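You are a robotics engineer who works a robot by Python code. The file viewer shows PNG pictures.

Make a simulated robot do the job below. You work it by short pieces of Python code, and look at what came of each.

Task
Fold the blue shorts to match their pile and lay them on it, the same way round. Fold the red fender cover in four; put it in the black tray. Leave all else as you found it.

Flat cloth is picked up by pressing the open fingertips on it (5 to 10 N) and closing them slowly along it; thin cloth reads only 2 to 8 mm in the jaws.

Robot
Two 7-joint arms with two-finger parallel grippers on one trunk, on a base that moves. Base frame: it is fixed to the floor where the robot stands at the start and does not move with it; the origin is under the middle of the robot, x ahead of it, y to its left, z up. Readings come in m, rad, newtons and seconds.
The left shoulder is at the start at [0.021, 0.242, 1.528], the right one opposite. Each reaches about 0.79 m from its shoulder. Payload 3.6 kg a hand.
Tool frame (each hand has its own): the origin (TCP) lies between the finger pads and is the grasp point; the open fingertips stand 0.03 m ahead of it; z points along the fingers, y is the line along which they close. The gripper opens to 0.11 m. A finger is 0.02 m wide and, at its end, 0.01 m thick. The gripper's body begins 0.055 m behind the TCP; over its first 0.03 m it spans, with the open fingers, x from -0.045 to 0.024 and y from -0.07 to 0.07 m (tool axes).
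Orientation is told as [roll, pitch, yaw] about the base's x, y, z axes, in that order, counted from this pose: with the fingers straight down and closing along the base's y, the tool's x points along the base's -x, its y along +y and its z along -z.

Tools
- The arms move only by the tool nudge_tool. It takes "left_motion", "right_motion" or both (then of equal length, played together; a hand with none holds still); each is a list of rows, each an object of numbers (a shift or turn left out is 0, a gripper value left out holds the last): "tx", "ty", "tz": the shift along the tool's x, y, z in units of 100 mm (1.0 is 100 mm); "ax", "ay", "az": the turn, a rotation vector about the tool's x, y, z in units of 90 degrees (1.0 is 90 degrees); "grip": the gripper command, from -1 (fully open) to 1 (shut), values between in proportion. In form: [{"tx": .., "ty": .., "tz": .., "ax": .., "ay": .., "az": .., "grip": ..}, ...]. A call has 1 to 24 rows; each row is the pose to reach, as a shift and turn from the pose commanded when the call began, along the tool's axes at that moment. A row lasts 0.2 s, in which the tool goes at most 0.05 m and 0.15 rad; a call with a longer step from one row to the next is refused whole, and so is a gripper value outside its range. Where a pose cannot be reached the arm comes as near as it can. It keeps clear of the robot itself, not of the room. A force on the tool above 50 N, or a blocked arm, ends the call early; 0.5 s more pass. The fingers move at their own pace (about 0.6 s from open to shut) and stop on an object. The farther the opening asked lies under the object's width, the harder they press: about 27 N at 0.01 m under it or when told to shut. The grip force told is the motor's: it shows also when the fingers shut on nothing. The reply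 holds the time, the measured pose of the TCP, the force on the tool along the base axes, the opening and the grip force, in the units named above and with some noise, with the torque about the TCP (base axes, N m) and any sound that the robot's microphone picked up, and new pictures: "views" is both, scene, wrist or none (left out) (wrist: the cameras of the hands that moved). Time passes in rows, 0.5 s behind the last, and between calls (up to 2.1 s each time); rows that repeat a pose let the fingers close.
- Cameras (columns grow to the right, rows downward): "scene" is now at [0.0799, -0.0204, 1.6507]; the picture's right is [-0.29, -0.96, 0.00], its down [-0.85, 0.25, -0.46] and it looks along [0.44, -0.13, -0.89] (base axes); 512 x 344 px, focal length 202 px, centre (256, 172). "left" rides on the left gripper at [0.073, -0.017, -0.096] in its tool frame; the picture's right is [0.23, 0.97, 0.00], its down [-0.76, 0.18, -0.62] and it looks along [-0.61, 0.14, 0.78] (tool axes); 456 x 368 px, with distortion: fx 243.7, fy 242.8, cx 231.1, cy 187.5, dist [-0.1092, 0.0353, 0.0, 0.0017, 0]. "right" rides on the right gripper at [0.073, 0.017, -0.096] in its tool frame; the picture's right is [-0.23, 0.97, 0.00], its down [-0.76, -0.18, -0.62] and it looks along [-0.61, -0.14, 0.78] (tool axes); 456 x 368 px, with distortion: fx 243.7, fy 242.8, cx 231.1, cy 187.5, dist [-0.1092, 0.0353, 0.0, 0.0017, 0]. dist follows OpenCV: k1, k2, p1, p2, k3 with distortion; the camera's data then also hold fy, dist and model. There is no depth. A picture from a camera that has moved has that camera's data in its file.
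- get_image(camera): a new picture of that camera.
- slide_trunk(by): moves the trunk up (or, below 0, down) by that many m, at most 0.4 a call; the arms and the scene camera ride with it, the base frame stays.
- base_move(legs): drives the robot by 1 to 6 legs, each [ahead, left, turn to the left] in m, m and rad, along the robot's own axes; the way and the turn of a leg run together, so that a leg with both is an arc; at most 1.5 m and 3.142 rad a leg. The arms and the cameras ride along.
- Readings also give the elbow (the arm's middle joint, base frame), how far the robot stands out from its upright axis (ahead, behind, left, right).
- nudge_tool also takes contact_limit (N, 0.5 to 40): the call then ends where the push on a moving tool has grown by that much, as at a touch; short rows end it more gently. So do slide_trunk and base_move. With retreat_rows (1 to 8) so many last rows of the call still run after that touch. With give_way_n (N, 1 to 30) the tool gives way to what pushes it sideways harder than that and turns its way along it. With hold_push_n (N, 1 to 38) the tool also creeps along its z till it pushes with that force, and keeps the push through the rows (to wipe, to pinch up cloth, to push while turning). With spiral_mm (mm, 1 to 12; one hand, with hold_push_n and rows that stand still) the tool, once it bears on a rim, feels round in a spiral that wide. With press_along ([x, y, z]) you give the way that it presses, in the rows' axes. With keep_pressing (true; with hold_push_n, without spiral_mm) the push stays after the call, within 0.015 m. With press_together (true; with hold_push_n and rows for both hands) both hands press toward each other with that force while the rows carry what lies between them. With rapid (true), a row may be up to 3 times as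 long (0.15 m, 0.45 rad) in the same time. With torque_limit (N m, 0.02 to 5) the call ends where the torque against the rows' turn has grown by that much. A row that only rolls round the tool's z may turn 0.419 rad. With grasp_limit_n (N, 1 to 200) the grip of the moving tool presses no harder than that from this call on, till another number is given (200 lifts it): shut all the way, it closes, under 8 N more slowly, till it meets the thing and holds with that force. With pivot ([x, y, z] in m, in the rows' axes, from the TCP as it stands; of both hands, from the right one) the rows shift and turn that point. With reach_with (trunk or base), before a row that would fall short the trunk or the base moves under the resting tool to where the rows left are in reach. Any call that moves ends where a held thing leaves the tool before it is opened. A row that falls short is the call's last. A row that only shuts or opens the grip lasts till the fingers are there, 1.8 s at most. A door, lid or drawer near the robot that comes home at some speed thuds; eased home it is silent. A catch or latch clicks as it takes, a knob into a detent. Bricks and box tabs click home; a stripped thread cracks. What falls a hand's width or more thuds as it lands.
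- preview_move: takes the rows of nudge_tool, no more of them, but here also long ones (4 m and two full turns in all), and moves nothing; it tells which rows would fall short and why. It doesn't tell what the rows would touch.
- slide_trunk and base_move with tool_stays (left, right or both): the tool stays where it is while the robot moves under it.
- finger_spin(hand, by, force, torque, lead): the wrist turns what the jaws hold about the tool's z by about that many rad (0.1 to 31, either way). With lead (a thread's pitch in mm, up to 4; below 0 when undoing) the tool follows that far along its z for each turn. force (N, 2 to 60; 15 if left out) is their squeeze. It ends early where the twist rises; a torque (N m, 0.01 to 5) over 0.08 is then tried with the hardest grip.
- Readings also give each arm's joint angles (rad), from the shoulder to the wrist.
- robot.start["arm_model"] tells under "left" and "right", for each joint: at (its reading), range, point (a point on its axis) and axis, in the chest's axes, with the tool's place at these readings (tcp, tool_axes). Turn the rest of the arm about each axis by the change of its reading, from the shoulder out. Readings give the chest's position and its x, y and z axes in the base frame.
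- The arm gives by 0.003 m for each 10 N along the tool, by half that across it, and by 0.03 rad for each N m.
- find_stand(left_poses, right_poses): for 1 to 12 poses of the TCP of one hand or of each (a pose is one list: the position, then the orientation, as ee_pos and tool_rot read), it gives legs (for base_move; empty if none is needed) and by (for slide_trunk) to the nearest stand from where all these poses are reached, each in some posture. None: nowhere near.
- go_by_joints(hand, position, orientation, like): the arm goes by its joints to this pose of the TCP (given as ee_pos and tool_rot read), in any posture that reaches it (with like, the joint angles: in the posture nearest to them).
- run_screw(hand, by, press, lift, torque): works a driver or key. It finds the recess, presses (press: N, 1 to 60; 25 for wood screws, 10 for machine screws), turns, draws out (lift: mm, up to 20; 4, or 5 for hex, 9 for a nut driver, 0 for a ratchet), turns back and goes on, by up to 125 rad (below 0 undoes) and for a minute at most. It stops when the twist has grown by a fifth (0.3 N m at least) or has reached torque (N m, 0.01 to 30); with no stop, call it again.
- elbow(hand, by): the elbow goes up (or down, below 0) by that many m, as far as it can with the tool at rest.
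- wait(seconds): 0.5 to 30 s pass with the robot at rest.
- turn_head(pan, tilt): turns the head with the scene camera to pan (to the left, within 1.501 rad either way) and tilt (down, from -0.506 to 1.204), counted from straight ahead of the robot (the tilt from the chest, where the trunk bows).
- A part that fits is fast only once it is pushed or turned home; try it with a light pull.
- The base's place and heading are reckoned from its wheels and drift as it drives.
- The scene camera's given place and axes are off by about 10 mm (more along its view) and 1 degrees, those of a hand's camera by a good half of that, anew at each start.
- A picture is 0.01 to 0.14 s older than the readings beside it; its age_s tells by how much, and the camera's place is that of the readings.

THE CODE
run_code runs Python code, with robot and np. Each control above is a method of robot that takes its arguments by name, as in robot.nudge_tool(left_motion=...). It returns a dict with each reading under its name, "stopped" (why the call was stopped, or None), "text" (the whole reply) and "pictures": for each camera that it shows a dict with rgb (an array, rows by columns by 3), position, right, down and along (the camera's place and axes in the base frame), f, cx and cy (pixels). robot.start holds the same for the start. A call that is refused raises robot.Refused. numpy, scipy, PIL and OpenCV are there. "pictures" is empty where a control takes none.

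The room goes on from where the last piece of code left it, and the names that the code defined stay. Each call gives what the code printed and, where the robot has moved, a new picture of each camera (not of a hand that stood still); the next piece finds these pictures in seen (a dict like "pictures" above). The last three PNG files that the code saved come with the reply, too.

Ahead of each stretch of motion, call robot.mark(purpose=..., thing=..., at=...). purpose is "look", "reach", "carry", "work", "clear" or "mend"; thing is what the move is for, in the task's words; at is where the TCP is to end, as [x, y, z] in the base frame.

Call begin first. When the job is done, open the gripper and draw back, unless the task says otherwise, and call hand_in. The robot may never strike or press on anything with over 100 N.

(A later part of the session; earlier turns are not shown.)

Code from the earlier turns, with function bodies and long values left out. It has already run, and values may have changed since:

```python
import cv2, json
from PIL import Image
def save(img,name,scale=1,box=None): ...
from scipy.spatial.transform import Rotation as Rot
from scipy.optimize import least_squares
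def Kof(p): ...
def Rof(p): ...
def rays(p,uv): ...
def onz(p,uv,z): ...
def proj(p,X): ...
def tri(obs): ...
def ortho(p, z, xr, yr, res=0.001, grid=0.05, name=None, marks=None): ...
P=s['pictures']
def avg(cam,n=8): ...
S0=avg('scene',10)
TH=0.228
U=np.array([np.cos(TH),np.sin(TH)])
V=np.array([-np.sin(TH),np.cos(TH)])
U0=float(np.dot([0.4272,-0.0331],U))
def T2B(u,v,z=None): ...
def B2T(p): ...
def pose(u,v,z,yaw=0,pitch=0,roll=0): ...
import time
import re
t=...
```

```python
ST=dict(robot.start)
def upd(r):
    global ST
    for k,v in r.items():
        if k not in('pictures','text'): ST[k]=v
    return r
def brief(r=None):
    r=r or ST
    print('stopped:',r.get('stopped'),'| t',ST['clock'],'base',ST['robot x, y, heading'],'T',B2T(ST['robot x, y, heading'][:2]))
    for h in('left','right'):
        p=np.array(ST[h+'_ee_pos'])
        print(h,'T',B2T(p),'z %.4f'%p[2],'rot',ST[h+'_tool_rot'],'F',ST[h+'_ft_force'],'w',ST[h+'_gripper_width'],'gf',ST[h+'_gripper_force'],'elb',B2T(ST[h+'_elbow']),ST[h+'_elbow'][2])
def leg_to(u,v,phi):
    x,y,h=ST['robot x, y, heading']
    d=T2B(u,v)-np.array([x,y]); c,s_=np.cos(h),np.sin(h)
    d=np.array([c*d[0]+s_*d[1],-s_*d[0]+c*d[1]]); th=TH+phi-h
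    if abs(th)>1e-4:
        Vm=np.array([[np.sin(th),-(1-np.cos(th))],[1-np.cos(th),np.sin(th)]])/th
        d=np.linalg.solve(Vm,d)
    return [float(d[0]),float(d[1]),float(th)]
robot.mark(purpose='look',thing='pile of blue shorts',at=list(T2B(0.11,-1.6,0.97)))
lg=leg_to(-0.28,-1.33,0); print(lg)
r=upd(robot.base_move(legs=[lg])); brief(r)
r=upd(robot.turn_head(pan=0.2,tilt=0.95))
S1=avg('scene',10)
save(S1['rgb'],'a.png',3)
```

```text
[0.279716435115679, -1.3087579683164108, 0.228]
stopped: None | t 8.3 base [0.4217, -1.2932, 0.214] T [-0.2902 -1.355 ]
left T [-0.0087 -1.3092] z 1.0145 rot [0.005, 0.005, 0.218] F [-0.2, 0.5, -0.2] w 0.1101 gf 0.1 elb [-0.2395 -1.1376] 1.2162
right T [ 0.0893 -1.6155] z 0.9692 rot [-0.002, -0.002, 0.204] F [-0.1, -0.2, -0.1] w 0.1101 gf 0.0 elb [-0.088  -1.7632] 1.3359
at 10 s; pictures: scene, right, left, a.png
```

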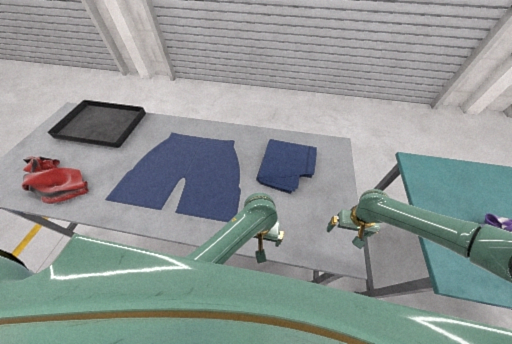

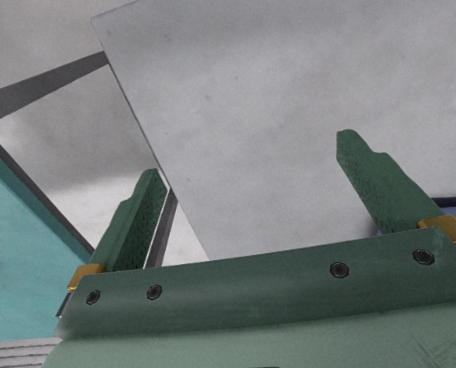

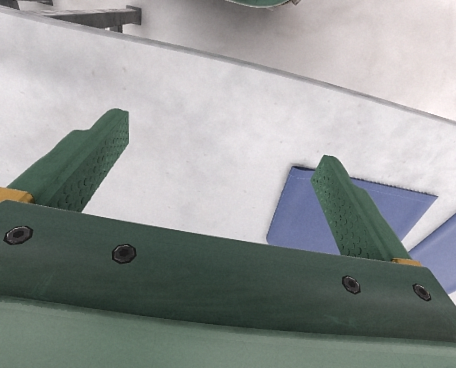

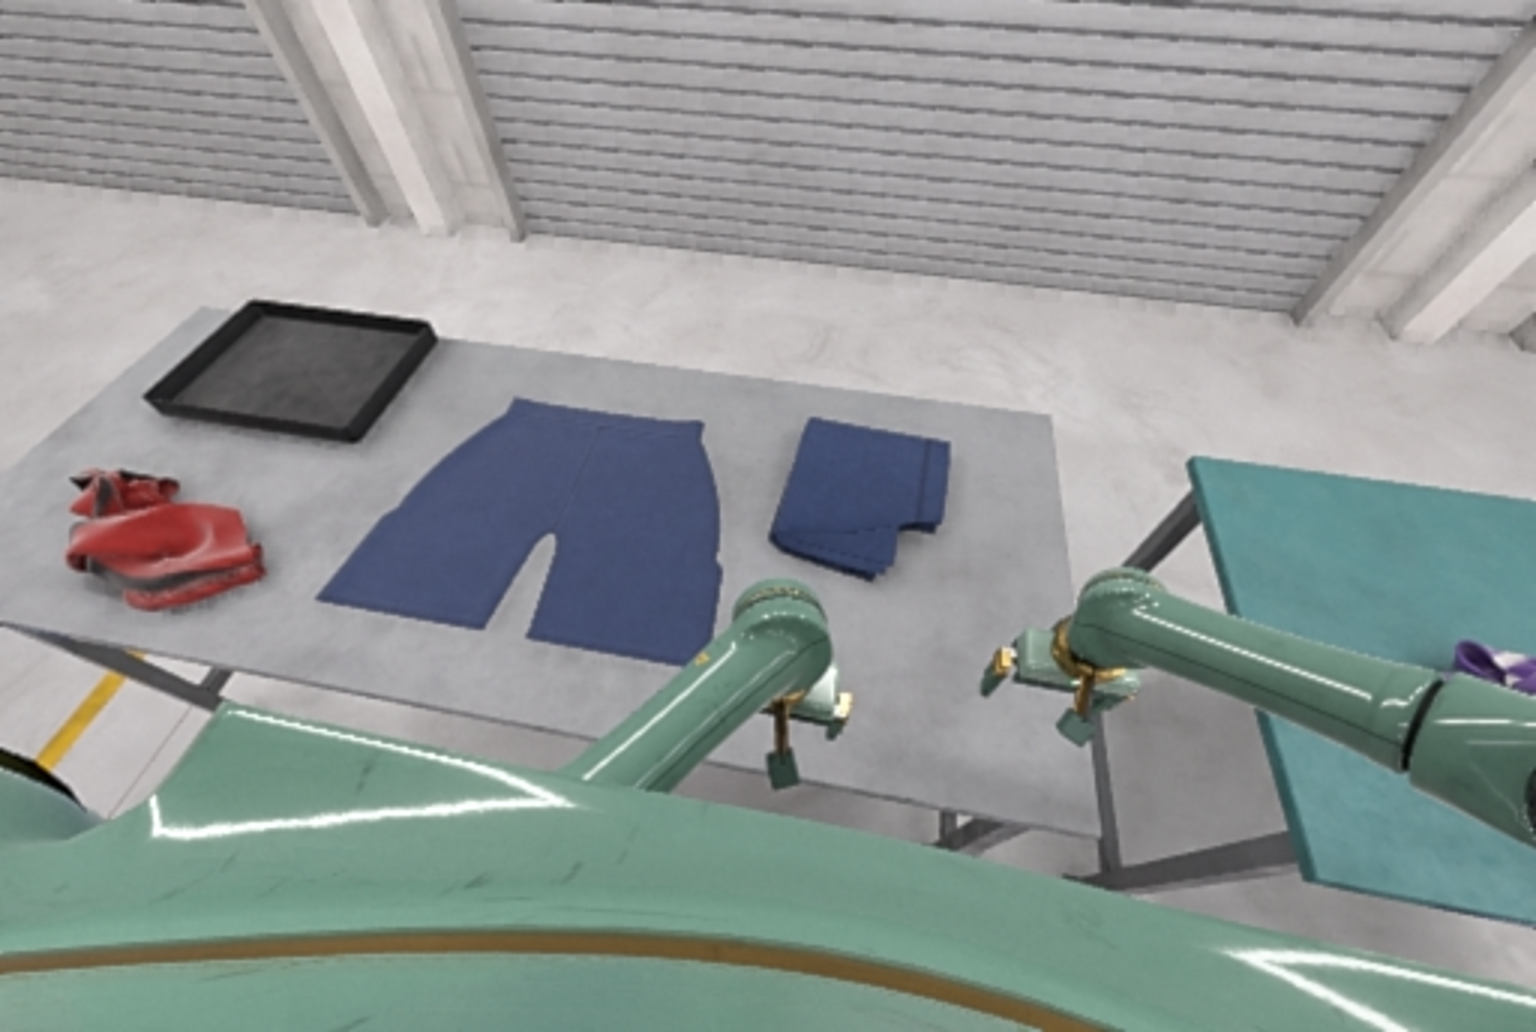

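```python
def orthoT(p,z,ur,vr,res=0.001,grid=0.05,name=None,marks=None,gain=1.0,lines=None):
    us=np.arange(ur[1],ur[0],-res); vs=np.arange(vr[1],vr[0],-res)
    Vv,Uu=np.meshgrid(vs,us)
    XY=(Uu.ravel()[:,None]+U0)*U+Vv.ravel()[:,None]*V
    uv=proj(p,np.c_[XY,np.full(len(XY),z)]).astype(np.float32)
    src=np.ascontiguousarray(p.get('f32',p['rgb']),dtype=np.float32)
    im=cv2.remap(src,uv[:,0].reshape(Uu.shape),uv[:,1].reshape(Uu.shape),cv2.INTER_CUBIC)
    im=np.ascontiguousarray(np.clip(im*gain,0,255).astype(np.uint8))
    px=lambda m:(int(round((vr[1]-m[1])/res)),int(round((ur[1]-m[0])/res)))
    if grid:
        ov=im.copy()
        gx=np.arange(np.ceil(ur[0]/grid)*grid,ur[1],grid); gy=np.arange(np.ceil(vr[0]/grid)*grid,vr[1],grid)
        for x in gx: r=px((x,0))[1]; cv2.line(ov,(0,r),(im.shape[1],r),(255,255,0),1)
        for y in gy: c=px((0,y))[0]; cv2.line(ov,(c,0),(c,im.shape[0]),(255,255,0),1)
        im=cv2.addWeighted(ov,0.22,im,0.78,0)
        for x in gx: cv2.putText(im,'%.2f'%x,(2,px((x,0))[1]-2),0,0.42,(0,120,0),1)
        for y in gy: cv2.putText(im,'%.2f'%y,(px((0,y))[0]+2,12),0,0.38,(0,120,0),1)
    if marks is not None:
        for m in marks: cv2.circle(im,px(m),4,(0,255,255),1)
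    if lines is not None:
        for ln in lines: cv2.polylines(im,[np.array([px(m) for m in ln],np.int32)],True,(0,255,255),1)
    if name: Image.fromarray(im).save(name)
    return im
S1=avg('scene',30)
def enh(p,box,scale,name,lo=20,hi=150):
    a=p.get('f32',p['rgb']).astype(np.float32)[box[1]:box[3],box[0]:box[2]]
    a=cv2.resize(a,None,fx=scale,fy=scale,interpolation=cv2.INTER_CUBIC)
    Image.fromarray(np.clip((a-lo)/(hi-lo)*255,0,255).astype(np.uint8)).save(name)
enh(S1,(245,130,330,200),13,'a.png')
orthoT(S1,0.785,(-0.05,0.85),(-1.85,-0.45),res=0.001,name='b.png');
L1=avg('left',4);R1=avg('right',4)
print(tri([(S1,(317/3-.5,598/3-.5)),(S0,(179,179))][:1]+[(P['right'],(530/3,757/3))]))
print(tri([(S1,(527/3-.5,637/3-.5)),(L1,(438,196))]))
print(tri([(S1,(1100/3-.5,837/3-.5)),(R1,(91,20))]))
print(tri([(S1,(527/3-.5,637/3-.5)),(S0,(110+965/4-.5,443/4-.5))]))
print(tri([(S1,(703/3-.5,422/3-.5)),(S0,(110+838/4-.5,218/4-.5))]))
```

```text
(array([ 0.6349, -0.4155,  0.8041]), [array([0. , 0.1]), array([0.1, 0.1])])
(array([ 0.7075, -0.7594,  0.7972]), [array([-1. ,  1.8]), array([-3.4,  4. ])])
(array([ 0.782 , -1.5909,  0.8064]), [array([-0.6, -0. ]), array([-1.9,  1. ])])
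(array([ 0.7167, -0.764 ,  0.8098]), [array([ 0.1, -0.7]), array([0.3, 0.5])])
(array([ 1.223 , -0.8021,  0.8162]), [array([ 0. , -0.7]), array([0.2, 0.6])])
at 10 s; pictures: a.png, b.png
```

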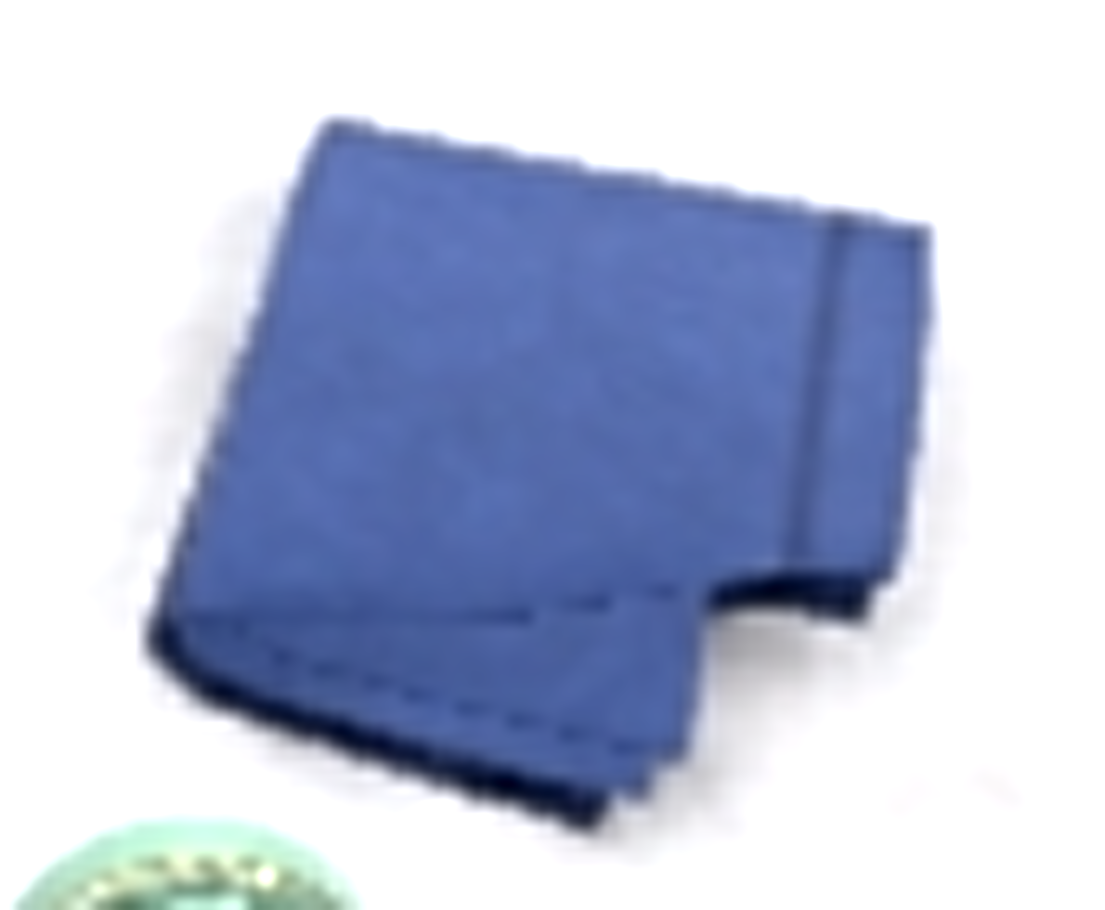

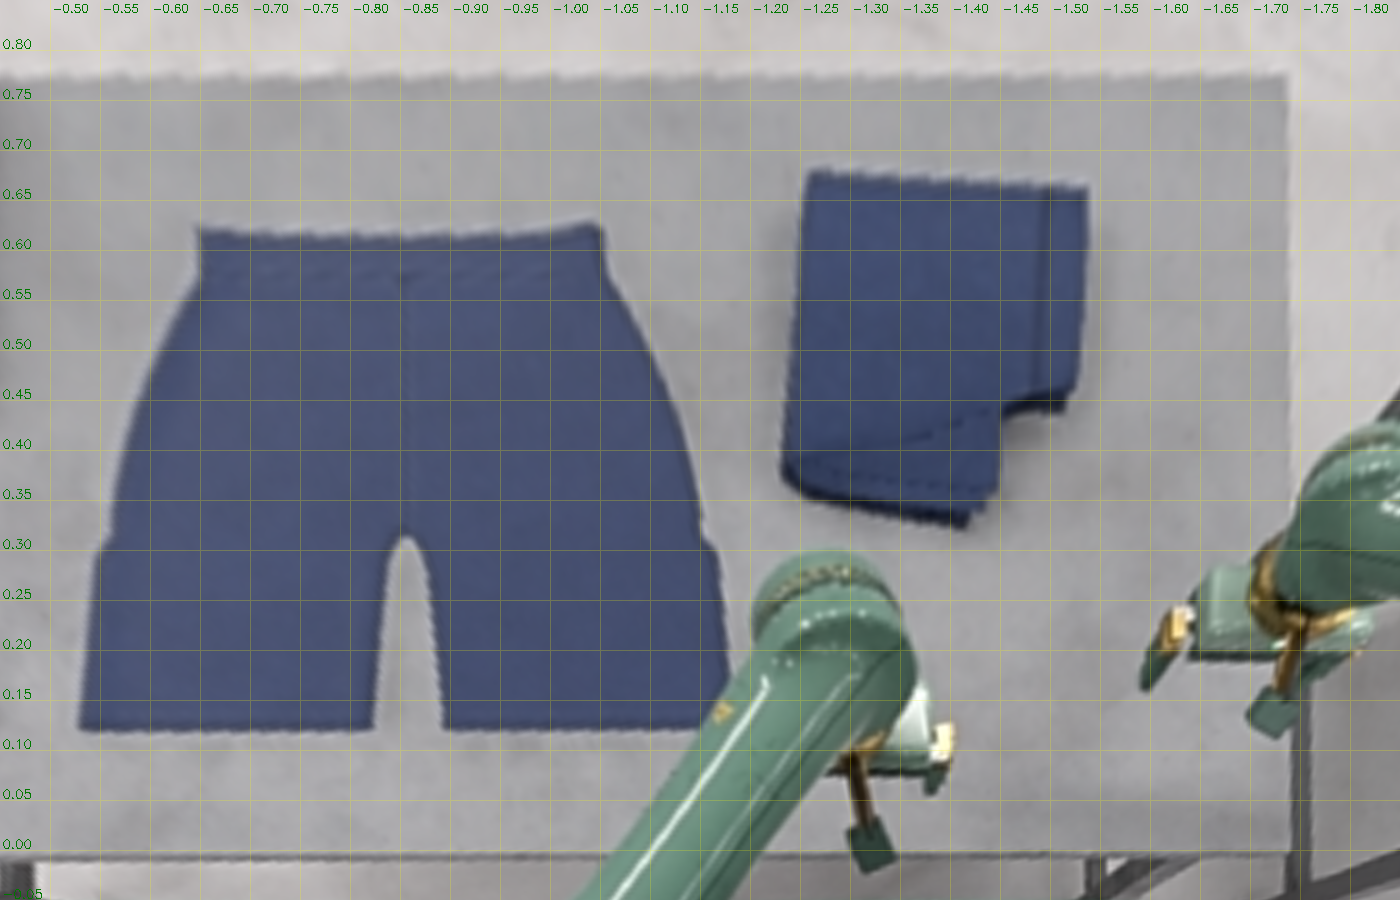

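```python
AM=robot.start['arm_model']
R0=np.diag([-1.,1,-1])
def rpy2R(rpy): return Rot.from_euler('xyz',rpy).as_matrix()@R0
def R2rpy(R): return Rot.from_matrix(R@R0).as_euler('xyz')
def rod(a,t):
    K=np.array([[0,-a[2],a[1]],[a[2],0,-a[0]],[-a[1],a[0],0]]); return np.eye(3)+np.sin(t)*K+(1-np.cos(t))*K@K
MOD={}
for h in AM:
    m=AM[h]; ax=np.array(m['axis']); ax/=np.linalg.norm(ax,axis=1)[:,None]
    MOD[h]=dict(at=np.array(m['at']),rng=np.array(m['range']),pt=np.array(m['point']),ax=ax,tcp=np.array(m['tcp']),R=np.array(m['tool_axes']).T)
def fk(h,q):
    m=MOD[h];R=np.eye(3);t=np.zeros(3);pts=[];axs=[]
    for i in range(7):
        pts.append(R@m['pt'][i]+t);axs.append(R@m['ax'][i])
        Ri=rod(m['ax'][i],q[i]-m['at'][i]); t=t+R@(m['pt'][i]-Ri@m['pt'][i]); R=R@Ri
    return R@m['tcp']+t,R@m['R'],np.array(pts),np.array(axs)
def ik(h,p,R,q0,it=80,marg=0.08):
    m=MOD[h];q=np.array(q0,float);lo=m['rng'][:,0]+marg;hi=m['rng'][:,1]-marg
    for k in range(it):
        pp,RR,pts,axs=fk(h,q)
        e=np.r_[p-pp,0.3*Rot.from_matrix(R@RR.T).as_rotvec()]
        if np.linalg.norm(e)<3e-4:break
        J=np.r_[np.cross(axs,pp-pts).T,0.3*axs.T]
        dq=J.T@np.linalg.solve(J@J.T+1e-3*np.eye(6),e)
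        act=((q<=lo)&(dq<0))|((q>=hi)&(dq>0))
        if act.any():
            J[:,act]=0; dq=J.T@np.linalg.solve(J@J.T+1e-3*np.eye(6),e)
        dq*=min(1,0.3/max(1e-9,abs(dq).max()));q=np.clip(q+dq,lo,hi)
    return q,np.linalg.norm(e)
def chest(): return np.array(ST['chest position']),np.array(ST['chest axes']).T
for h in('left','right'):
    c,C=chest();p,R,pts,_=fk(h,ST[h+'_joint angles']);print(c+C@p,ST[h+'_ee_pos'],R2rpy(C@R),ST[h+'_tool_rot'],c+C@pts[3],ST[h+'_elbow'])
print(ST['chest position'],ST['chest axes'])
for nm,uv in dict(wl=(515,398),wr=(703,421),hl=(316,598),hli=(484,630),hri=(526,637),crotch=(551,533),fe1=(300,683),fe2=(1098,837),far=(1051,415)).items():
    print(nm,B2T(onz(S1,(uv[0]/3-.5,uv[1]/3-.5),0.805)))
print('hr',B2T(onz(L1,(292,166),0.805)),'hri',B2T(onz(L1,(438,196),0.805)),'edge',B2T(onz(L1,[(120,40),(440,119)],0.805)),B2T(onz(R1,[(91,20)],0.805)))
```

```text
[ 0.6855 -1.1856  1.0146] [0.6859, -1.1856, 1.0145] [0.0059 0.0059 0.2175] [0.005, 0.005, 0.218] [ 0.4222 -1.0699  1.2161] [0.4219, -1.0699, 1.2162]
[ 0.8499 -1.4622  0.9696] [0.8503, -1.4618, 0.9692] [-0.0009 -0.0014  0.202 ] [-0.002, -0.002, 0.204] [ 0.7108 -1.6452  1.3356] [0.7109, -1.6451, 1.3359]
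[0.4238, -1.2934, 1.5273] [[0.9772, 0.2121, -0.0038], [-0.2121, 0.9772, 0.0002], [0.0038, 0.0006, 1.0]]
wl [ 0.6011 -0.6639]
wr [ 0.6092 -1.0547]
hl [ 0.1156 -0.5473]
hli [ 0.1138 -0.835 ]
hri [ 0.115  -0.9032]
crotch [ 0.3028 -0.8655]
fe1 [-0.0141 -0.6098]
fe2 [-0.0062 -1.7267]
far [ 0.7534 -1.728 ]
hr [ 0.0939 -1.1912] hri [ 0.0947 -0.911 ] edge [[-0.0258 -1.4393]
 [-0.0268 -1.0152]] [-0.0067 -1.725 ]
at 10 s; pictures: none, as the robot has not moved
```

```python
def toolpts(h,pts,st=None):
    st=st or ST
    return np.array(st[h+'_ee_pos'])+np.array(pts)@rpy2R(st[h+'_tool_rot']).T
tips=[[0.01,-0.055,0.03],[-0.01,-0.055,0.03],[0.01,0.055,0.03],[-0.01,0.055,0.03]]
def overlay(p,X,scale,name,box=None):
    im=np.ascontiguousarray(p['rgb']); box=box or (0,0,im.shape[1],im.shape[0])
    im=cv2.resize(im[box[1]:box[3],box[0]:box[2]],None,fx=scale,fy=scale,interpolation=cv2.INTER_CUBIC)
    for uv in np.atleast_2d(proj(p,X)):
        cv2.circle(im,(int((uv[0]-box[0]+.5)*scale),int((uv[1]-box[1]+.5)*scale)),4,(255,255,0),1)
    Image.fromarray(im).save(name)
overlay(L1,toolpts('left',tips),4,'l.png',(90,80,456,260));overlay(R1,toolpts('right',tips),4,'r.png',(60,0,400,240))
overlay(S1,np.r_[toolpts('left',tips+[[0.073,-0.017,-0.096],[0,0,-0.19]]),toolpts('right',tips+[[0.073,0.017,-0.096],[0,0,-0.19]])],9,'a.png',(235,180,395,275))
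print(proj(L1,toolpts('left',tips)),proj(R1,toolpts('right',tips)))
```

```text
[[136.4281 120.9043]
 [136.3676 151.5893]
 [321.381  159.3358]
 [307.9531 184.4694]] [[138.846  158.2913]
 [152.2625 183.3913]
 [323.2679 119.5963]
 [323.5113 150.425 ]]
at 10 s; pictures: l.png, r.png, a.png
```

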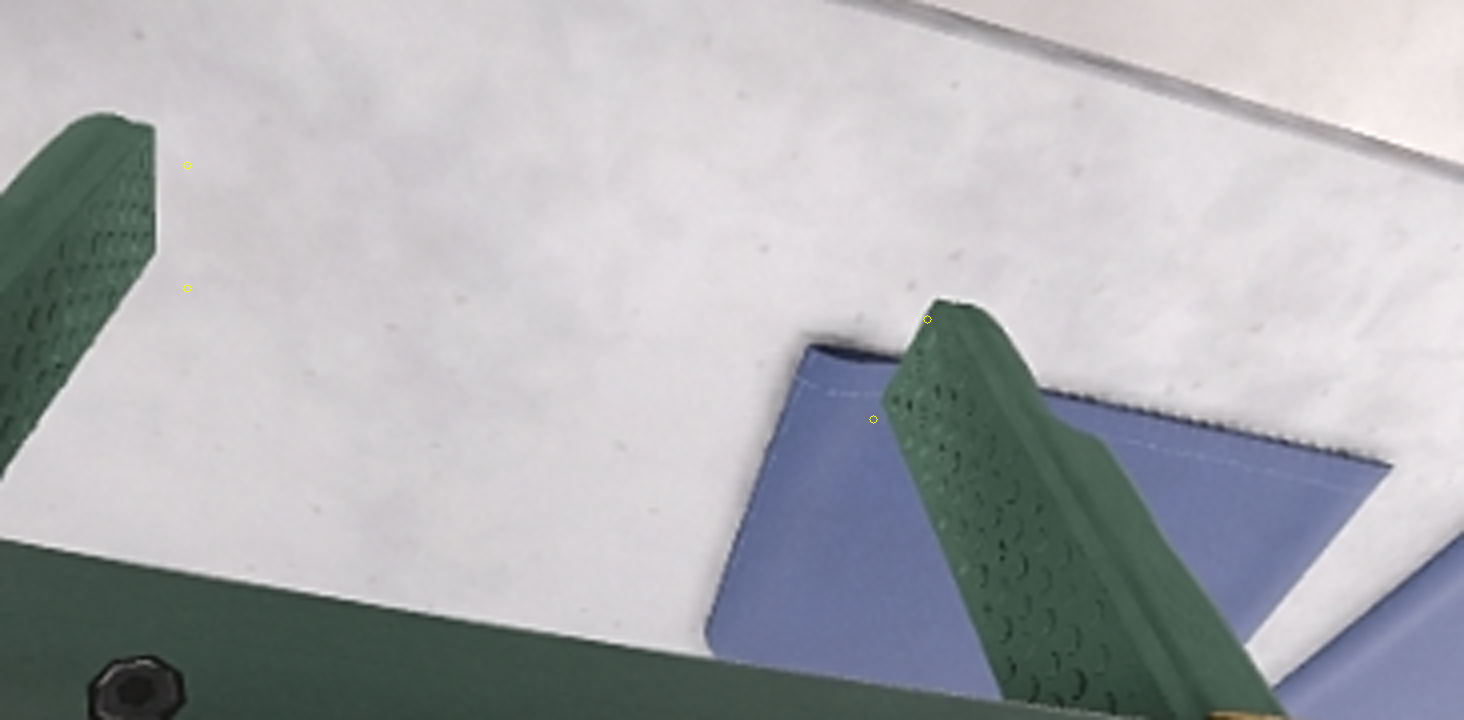

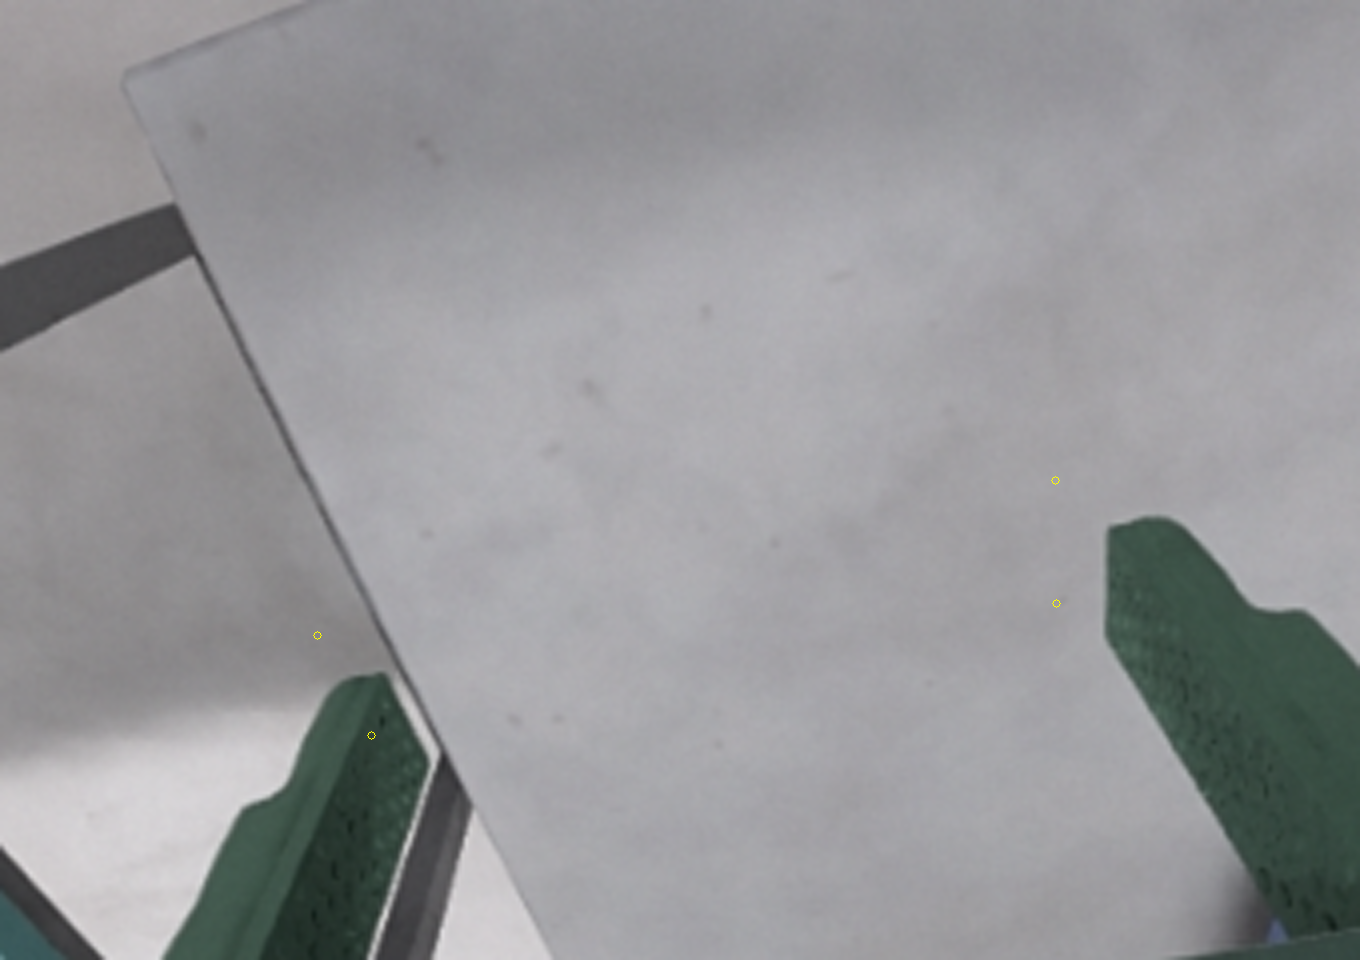

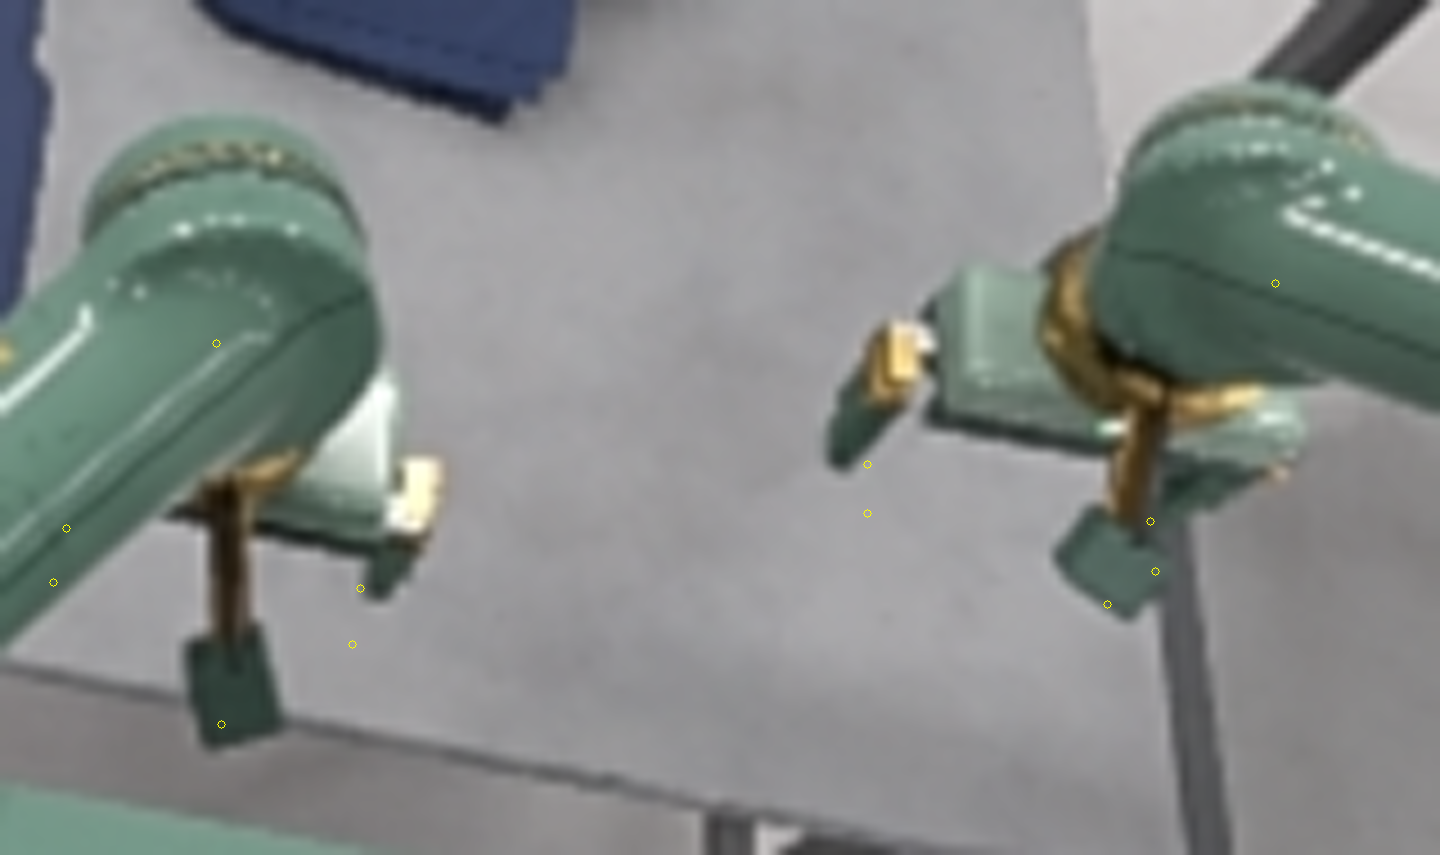

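```python
CAL={'scene':np.zeros(6),'left':np.zeros(6),'right':np.zeros(6)}
def cor(p,name,c=None):
    c=CAL[name] if c is None else c
    raw=p.get('raw',p); R=Rof(raw); q=dict(p); q['raw']=raw
    R2=R@Rot.from_rotvec(c[3:]).as_matrix()
    q['position']=np.array(raw['position'])+R@c[:3]; q['right'],q['down'],q['along']=R2.T
    return q
KN=[]  # known points: (cam name,pic,X,uv,sigma)
for X,uv in zip(toolpts('left',tips),[(128.25,111.25),(128.25,142),(323.5,154.5),(310.25,179.5)]): KN.append(('left',L1,X,uv,1.2))
for X,uv in zip(toolpts('right',tips),[(155.75,167.75),(167,190),(336.5,131.25),(336,158.75)]): KN.append(('right',R1,X,uv,1.2))
KN.append(('scene',S1,toolpts('left',[tips[0]])[0],(235+366/9-.5,180+598/9-.5),1.2))
KN.append(('scene',S1,toolpts('right',[tips[2]])[0],(235+848/9-.5,180+468/9-.5),1.2))
overlay(S0,np.r_[toolpts('left',tips,robot.start),toolpts('right',tips,robot.start)],12,'a.png',(205,135,325,225))
# landmarks on the table: list of (height above table, [(cam,pic,uv)...])
LM=[(0.003,[('scene',S1,(526/3-.5,637/3-.5)),('left',L1,(90+1392/4-.5,80+465/4-.5))]),
    (0.0,[('scene',S1,(1099/3-.5,837/3-.5)),('right',R1,(60+124/4-.5,73/4-.5))]),
    (0.003,[('scene',S0,(110+965/4-.5,443/4-.5)),('right',P['right'],(162/3-.5,866/3-.5))]),
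    (-0.003,[('left',P['left'],(422/3-.5,445/3-.5)),('right',P['right'],(1241/3-.5,267/3-.5))])]
# table front edge: groups of observations on one line
ED=[[('scene',S1,(300/3-.5,683/3-.5)),('scene',S1,(235+600/9-.5,180+779/9-.5)),('scene',S1,(235+100/9-.5,180+680/9-.5)),('left',L1,(90+1400/4-.5,80+160/4-.5)),('left',L1,(90+880/4-.5,80+12/4-.5)),('right',R1,(60+124/4-.5,73/4-.5)),('right',R1,(60+300/4-.5,5/4-.5))],
    [('scene',S0,(110+560/4-.5,753/4-.5)),('scene',S0,(110+650/4-.5,707/4-.5)),('scene',S0,(461,75)),('left',P['left'],(100/3,450/3-.5)),('left',P['left'],(1073/3-.5,463/3-.5)),('right',P['right'],(510/3,573/3-.5)),('right',P['right'],(1110/3,320/3-.5)),('right',P['right'],(10/3,783/3-.5))]]
ZPRIOR=[0.8,0.05]
def calres(x):
    c={'scene':x[0:6],'left':x[6:12],'right':x[12:18]};zt=x[18];r=[]
    for k in c:
        sg=(0.009,0.015) if k=='scene' else (0.005,0.009)
        r+=list(c[k][:3]/sg[0])+list(c[k][3:]/sg[1])
    r.append((zt-ZPRIOR[0])/ZPRIOR[1])
    for n,p,X,uv,sg in KN: r+=list((proj(cor(p,n,c[n]),X)-uv)/sg)
    for dz,ob in LM:
        pts=np.array([onz(cor(p,n,c[n]),uv,zt+dz)[:2] for n,p,uv in ob]); r+=list(((pts-pts.mean(0))/0.003).ravel())
    for g in ED:
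        pts=B2T(np.array([onz(cor(p,n,c[n]),uv,zt) for n,p,uv in g])); k=np.polyfit(pts[:,1],pts[:,0],1); r+=list((pts[:,0]-np.polyval(k,pts[:,1]))/0.004)
    return np.array(r)
def calib():
    o=least_squares(calres,np.r_[np.zeros(18),0.8],x_scale=0.01)
    for i,k in enumerate(('scene','left','right')): CAL[k]=o.x[6*i:6*i+6]
    print(CAL,o.x[18],'sd z',np.sqrt(np.linalg.inv(o.jac.T@o.jac)[18,18]));print(np.round(o.fun,1));return o.x[18]
ZT=calib()
C1=cor(S1,'scene')
for nm,uv in dict(wl=(515,398),wr=(703,421),hl=(316,598),hli=(484,630),hri=(526,637),crotch=(551,533),fe1=(300,683),fe2=(1098,837),far=(1051,415)).items():
    print(nm,B2T(onz(C1,(uv[0]/3-.5,uv[1]/3-.5),ZT+0.003)))
print('hr',B2T(onz(cor(L1,'left'),(292,166),ZT+0.005)))
```

```text
{'scene': array([-0.0041,  0.0034, -0.0136, -0.0066,  0.0052,  0.0087]), 'left': array([ 0.0015,  0.0022,  0.0077, -0.0058,  0.0008, -0.0074]), 'right': array([-0.0088, -0.0041, -0.0038,  0.0063, -0.0018, -0.0022])} 0.7853496432896792 sd z 0.0037957755099139465
[-0.5  0.4 -1.5 -0.4  0.3  0.6  0.3  0.4  1.5 -0.6  0.1 -0.8 -1.8 -0.8
 -0.8  0.7 -0.2 -0.2 -0.3  0.1 -0.6  0.4  1.3  0.3 -1.1 -0.8  0.4 -0.4
 -0.8  0.3  0.8  0.1 -0.5 -0.2  0.9 -0.9  0.6  0.9  0.6  0.7  0.2 -0.7
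 -0.2 -0.2  0.2  0.2 -0.2  0.3  0.2 -0.3 -0.2 -0.5 -0.   0.5  0.  -0.3
 -0.3 -0.   0.1  0.6 -0.  -0.1 -0.5 -1.   0.1 -0.1  0.7  0.8  0.2 -0. ]
wl [ 0.6097 -0.6546]
wr [ 0.614  -1.0546]
hl [ 0.1152 -0.5273]
hli [ 0.1105 -0.8227]
hri [ 0.111  -0.8928]
crotch [ 0.3036 -0.8567]
fe1 [-0.0184 -0.5894]
fe2 [-0.0218 -1.7381]
far [ 0.754 -1.745]
hr [ 0.1073 -1.1832]
at 10 s; pictures: a.png
```

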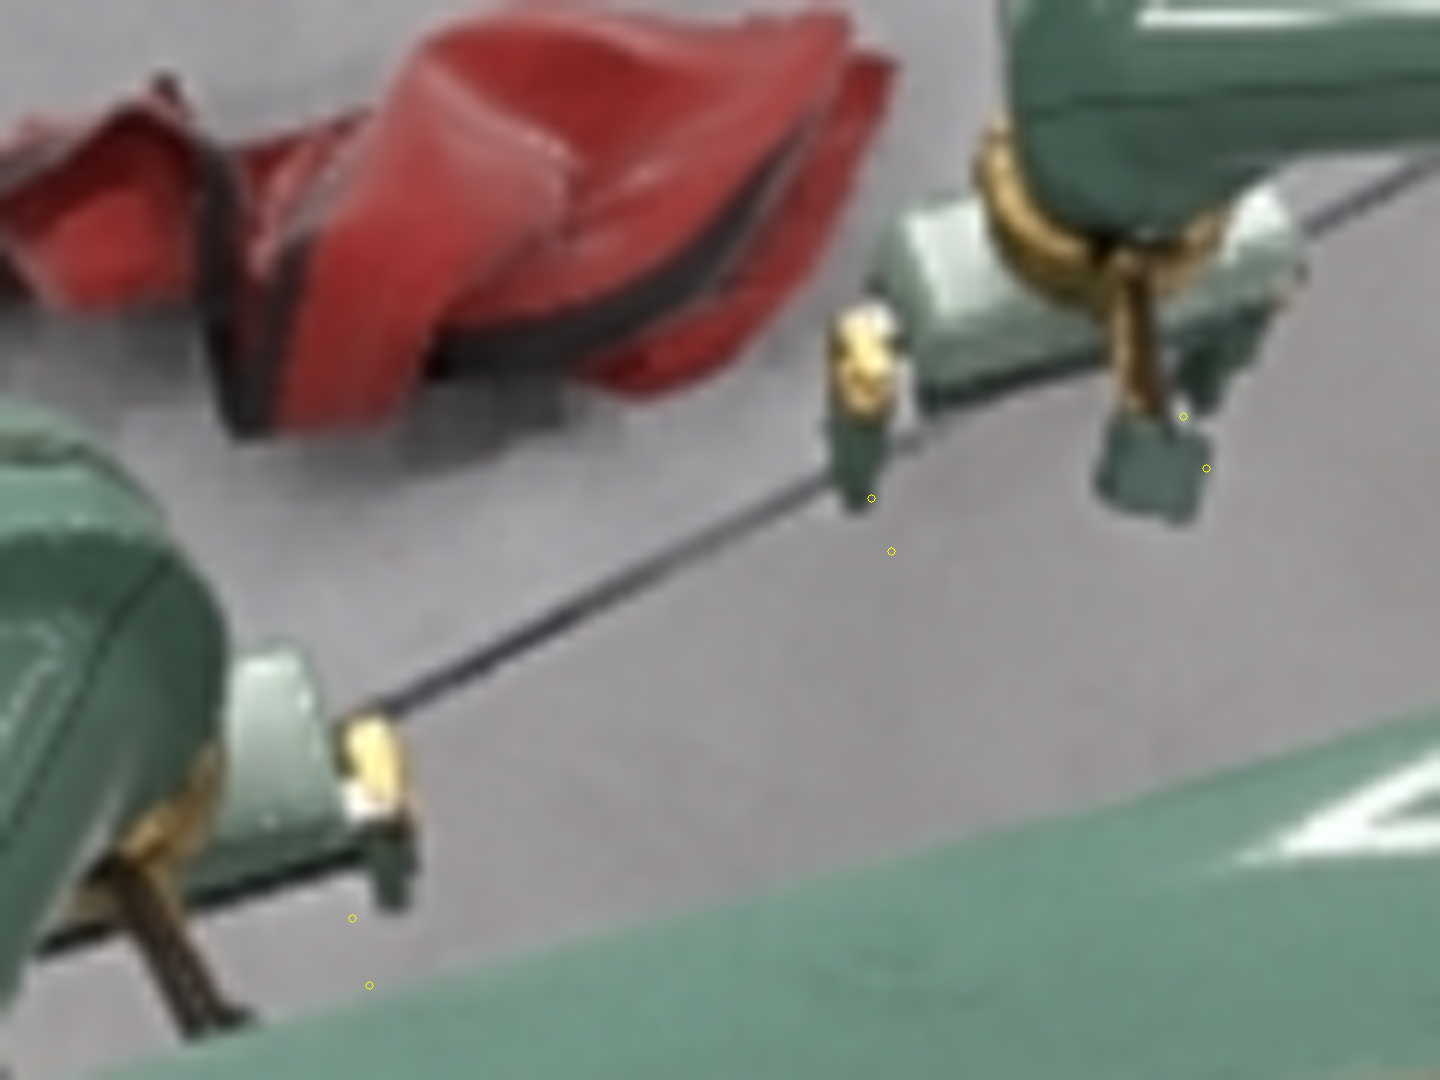

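```python
from scipy.spatial.transform import Slerp, RotationSpline
from scipy.interpolate import PchipInterpolator
ZT=0.785
RT=Rot.from_euler('z',TH).as_matrix()
def ori(yaw=0,tilt=0,roll_u=0):
    # yaw (deg, table axes), tilt (deg, fingers lean away from the camera side), then a turn about the table's u axis (deg; + leans fingers to +v)
    return RT@Rot.from_euler('x',roll_u,degrees=True).as_matrix()@Rot.from_euler('z',yaw,degrees=True).as_matrix()@Rot.from_euler('y',-tilt,degrees=True).as_matrix()@R0
def cur(h): return np.array(ST[h+'_ee_pos']),rpy2R(ST[h+'_tool_rot'])
def tip(u,v,z,R): return T2B(u,v,z)-0.03*R[:,2],R      # TCP pose for fingertips at (u,v,z)
def tipnow(h):
    p,R=cur(h); t=p+0.03*R[:,2]; return np.r_[B2T(t),t[2]]
def g_of(w): return float(np.clip(1-2*w/0.11,-1,1))
def plan(L=None,R=None,gl=None,gr=None,step=0.04,ang=0.13,n=None,ease=True,hold=0):
    W={h:[cur(h)]+list(w) for h,w in(('left',L),('right',R)) if w is not None}
    m=len(next(iter(W.values())))
    seg=np.array([max(max(np.linalg.norm(w[i+1][0]-w[i][0])/step,Rot.from_matrix(w[i+1][1]@w[i][1].T).magnitude()/ang,0.05) for w in W.values()) for i in range(m-1)])
    s_=np.r_[0,np.cumsum(seg)]
    N=n or max(1,int(np.ceil(s_[-1]+(1.2 if ease else 0))))
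    while True:
        w_=np.ones(N)
        if ease and N>=4: w_[0]=0.55;w_[-1]=0.4;w_[-2]=0.8
        t=np.cumsum(w_)/w_.sum()*s_[-1]; t[-1]=s_[-1]
        out={};ok=True;poses={}
        for h,w in W.items():
            ps=PchipInterpolator(s_,np.array([a[0] for a in w]))(t)
            Rs=Slerp(s_,Rot.from_matrix(np.array([a[1] for a in w])))(t)
            p0,R_0=w[0]
            d=(ps-p0)@R_0; rv=(Rot.from_matrix(R_0.T)*Rs).as_rotvec()
            allR=Rot.concatenate([Rot.from_matrix(R_0),Rs])
            if np.linalg.norm(np.diff(np.r_[[p0],ps],axis=0),axis=1).max()>0.049 or (allR[1:]*allR[:-1].inv()).magnitude().max()>0.147: ok=False
            rows=[dict(tx=float(a[0]*10),ty=float(a[1]*10),tz=float(a[2]*10),ax=float(b[0]/(np.pi/2)),ay=float(b[1]/(np.pi/2)),az=float(b[2]/(np.pi/2))) for a,b in zip(d,rv)]
            g=gl if h=='left' else gr
            if g is not None:
                for r_ in rows: r_['grip']=g_of(g)
            rows+= [dict(rows[-1]) for _ in range(hold)]
            out[h+'_motion']=rows; poses[h]=(ps,Rs)
        if ok: return out
        N+=1
def prev(*a,**k):
    o=plan(*a,**k); print(len(next(iter(o.values()))),'rows:',robot.preview_move(**o)['text'])
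def move(L=None,R=None,kw={},**k):
    o=plan(L,R,**k); r=upd(robot.nudge_tool(**o,**kw)); brief(r)
    snd=[l for l in r['text'].split('\n') if not re.match(r'^(clock|left_|right_|trunk|robot x|stands|chest|head)',l)]
    if snd: print(snd)
    return r
Lr=[tip(0.12,-1.27,0.94,ori(15,0))]
Rr=[tip(0.27,-1.50,0.96,ori(0,30))]
prev(Lr,Rr)
for u in (0.55,0.6,0.65,0.7,0.75):
  for yw in (0,0.6):
    r=robot.find_stand(right_poses=[pose(u,-1.04,0.815,yw,-0.3)]); lg=r['legs']
    if lg:
        x,y,hd=ST['robot x, y, heading']; d=Rot.from_euler('z',hd).apply([lg[0][0],lg[0][1],0])[:2]
        print(u,lg,r['by'],B2T(np.array([x,y])+d))
```

```text
7 rows: every row is in reach
0.55 [[0.15, 0.3, 0.0], [0.0, 0.0, 0.524]] -0.4 [-0.1357 -1.0573]
0.55 [[0.15, 0.3, 0.0], [0.0, 0.0, 0.524]] -0.4 [-0.1357 -1.0573]
0.6 [[0.15, 0.225, 0.0], [0.0, 0.0, 1.047]] -0.4 [-0.1368 -1.1323]
0.6 [[0.15, 0.225, 0.0], [0.0, 0.0, 1.047]] -0.4 [-0.1368 -1.1323]
0.65 [[0.15, 0.3, 0.0], [0.0, 0.0, 1.047]] -0.4 [-0.1357 -1.0573]
0.65 [[0.15, 0.3, 0.0], [0.0, 0.0, 1.047]] -0.4 [-0.1357 -1.0573]
0.7 [[1.125, 0.3, 0.0]] -0.3 [ 0.8392 -1.072 ]
0.7 [[1.125, 0.225, 0.0]] -0.3 [ 0.8381 -1.1469]
0.75 [[1.125, 0.225, 0.0]] -0.3 [ 0.8381 -1.1469]
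0.75 [[1.125, 0.15, 0.0]] -0.4 [ 0.8369 -1.2219]
at 10 s; pictures: scene
```

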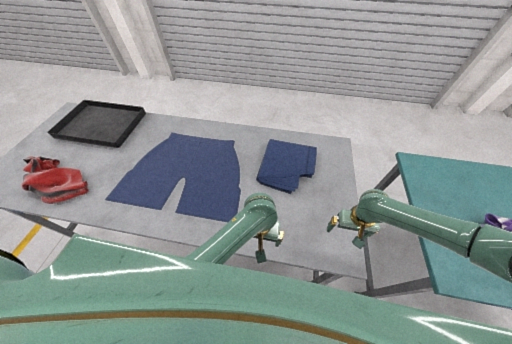

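```python
Lr=[tip(0.11,-1.29,0.94,ori(40,0))]
Rr=[tip(0.30,-1.53,0.97,ori(-5,30))]
prev(Lr,Rr)
robot.mark(purpose='reach',thing='blue shorts',at=list(T2B(0.59,-1.04,0.81)))
r=move(Lr,Rr,gl=0.06,gr=0.06)
R2=avg('right',8);L2=avg('left',4)
save(R2['rgb'][::-1,::-1],'r.png',3);save(L2['rgb'][::-1,::-1],'l.png',2)
```

```text
7 rows: every row is in reach
stopped: None | t 11.5 base [0.4217, -1.2932, 0.213] T [-0.2902 -1.355 ]
left T [ 0.11   -1.2901] z 0.9707 rot [0.002, -0.002, 0.924] F [0.2, 0.1, -0.1] w 0.0594 gf 0.0 elb [-0.1353 -1.1628] 1.2473
right T [ 0.2843 -1.5282] z 0.9968 rot [0.003, -0.523, 0.141] F [0.3, 0.6, -1.0] w 0.0603 gf 0.0 elb [-0.0291 -1.6074] 1.33
["left joints allow a turn about the tool's z of: [5.061, -0.175]", "right joints allow a turn about the tool's z of: [2.094, -4.189]"]
at 11 s; pictures: scene, right, left, r.png, l.png
```

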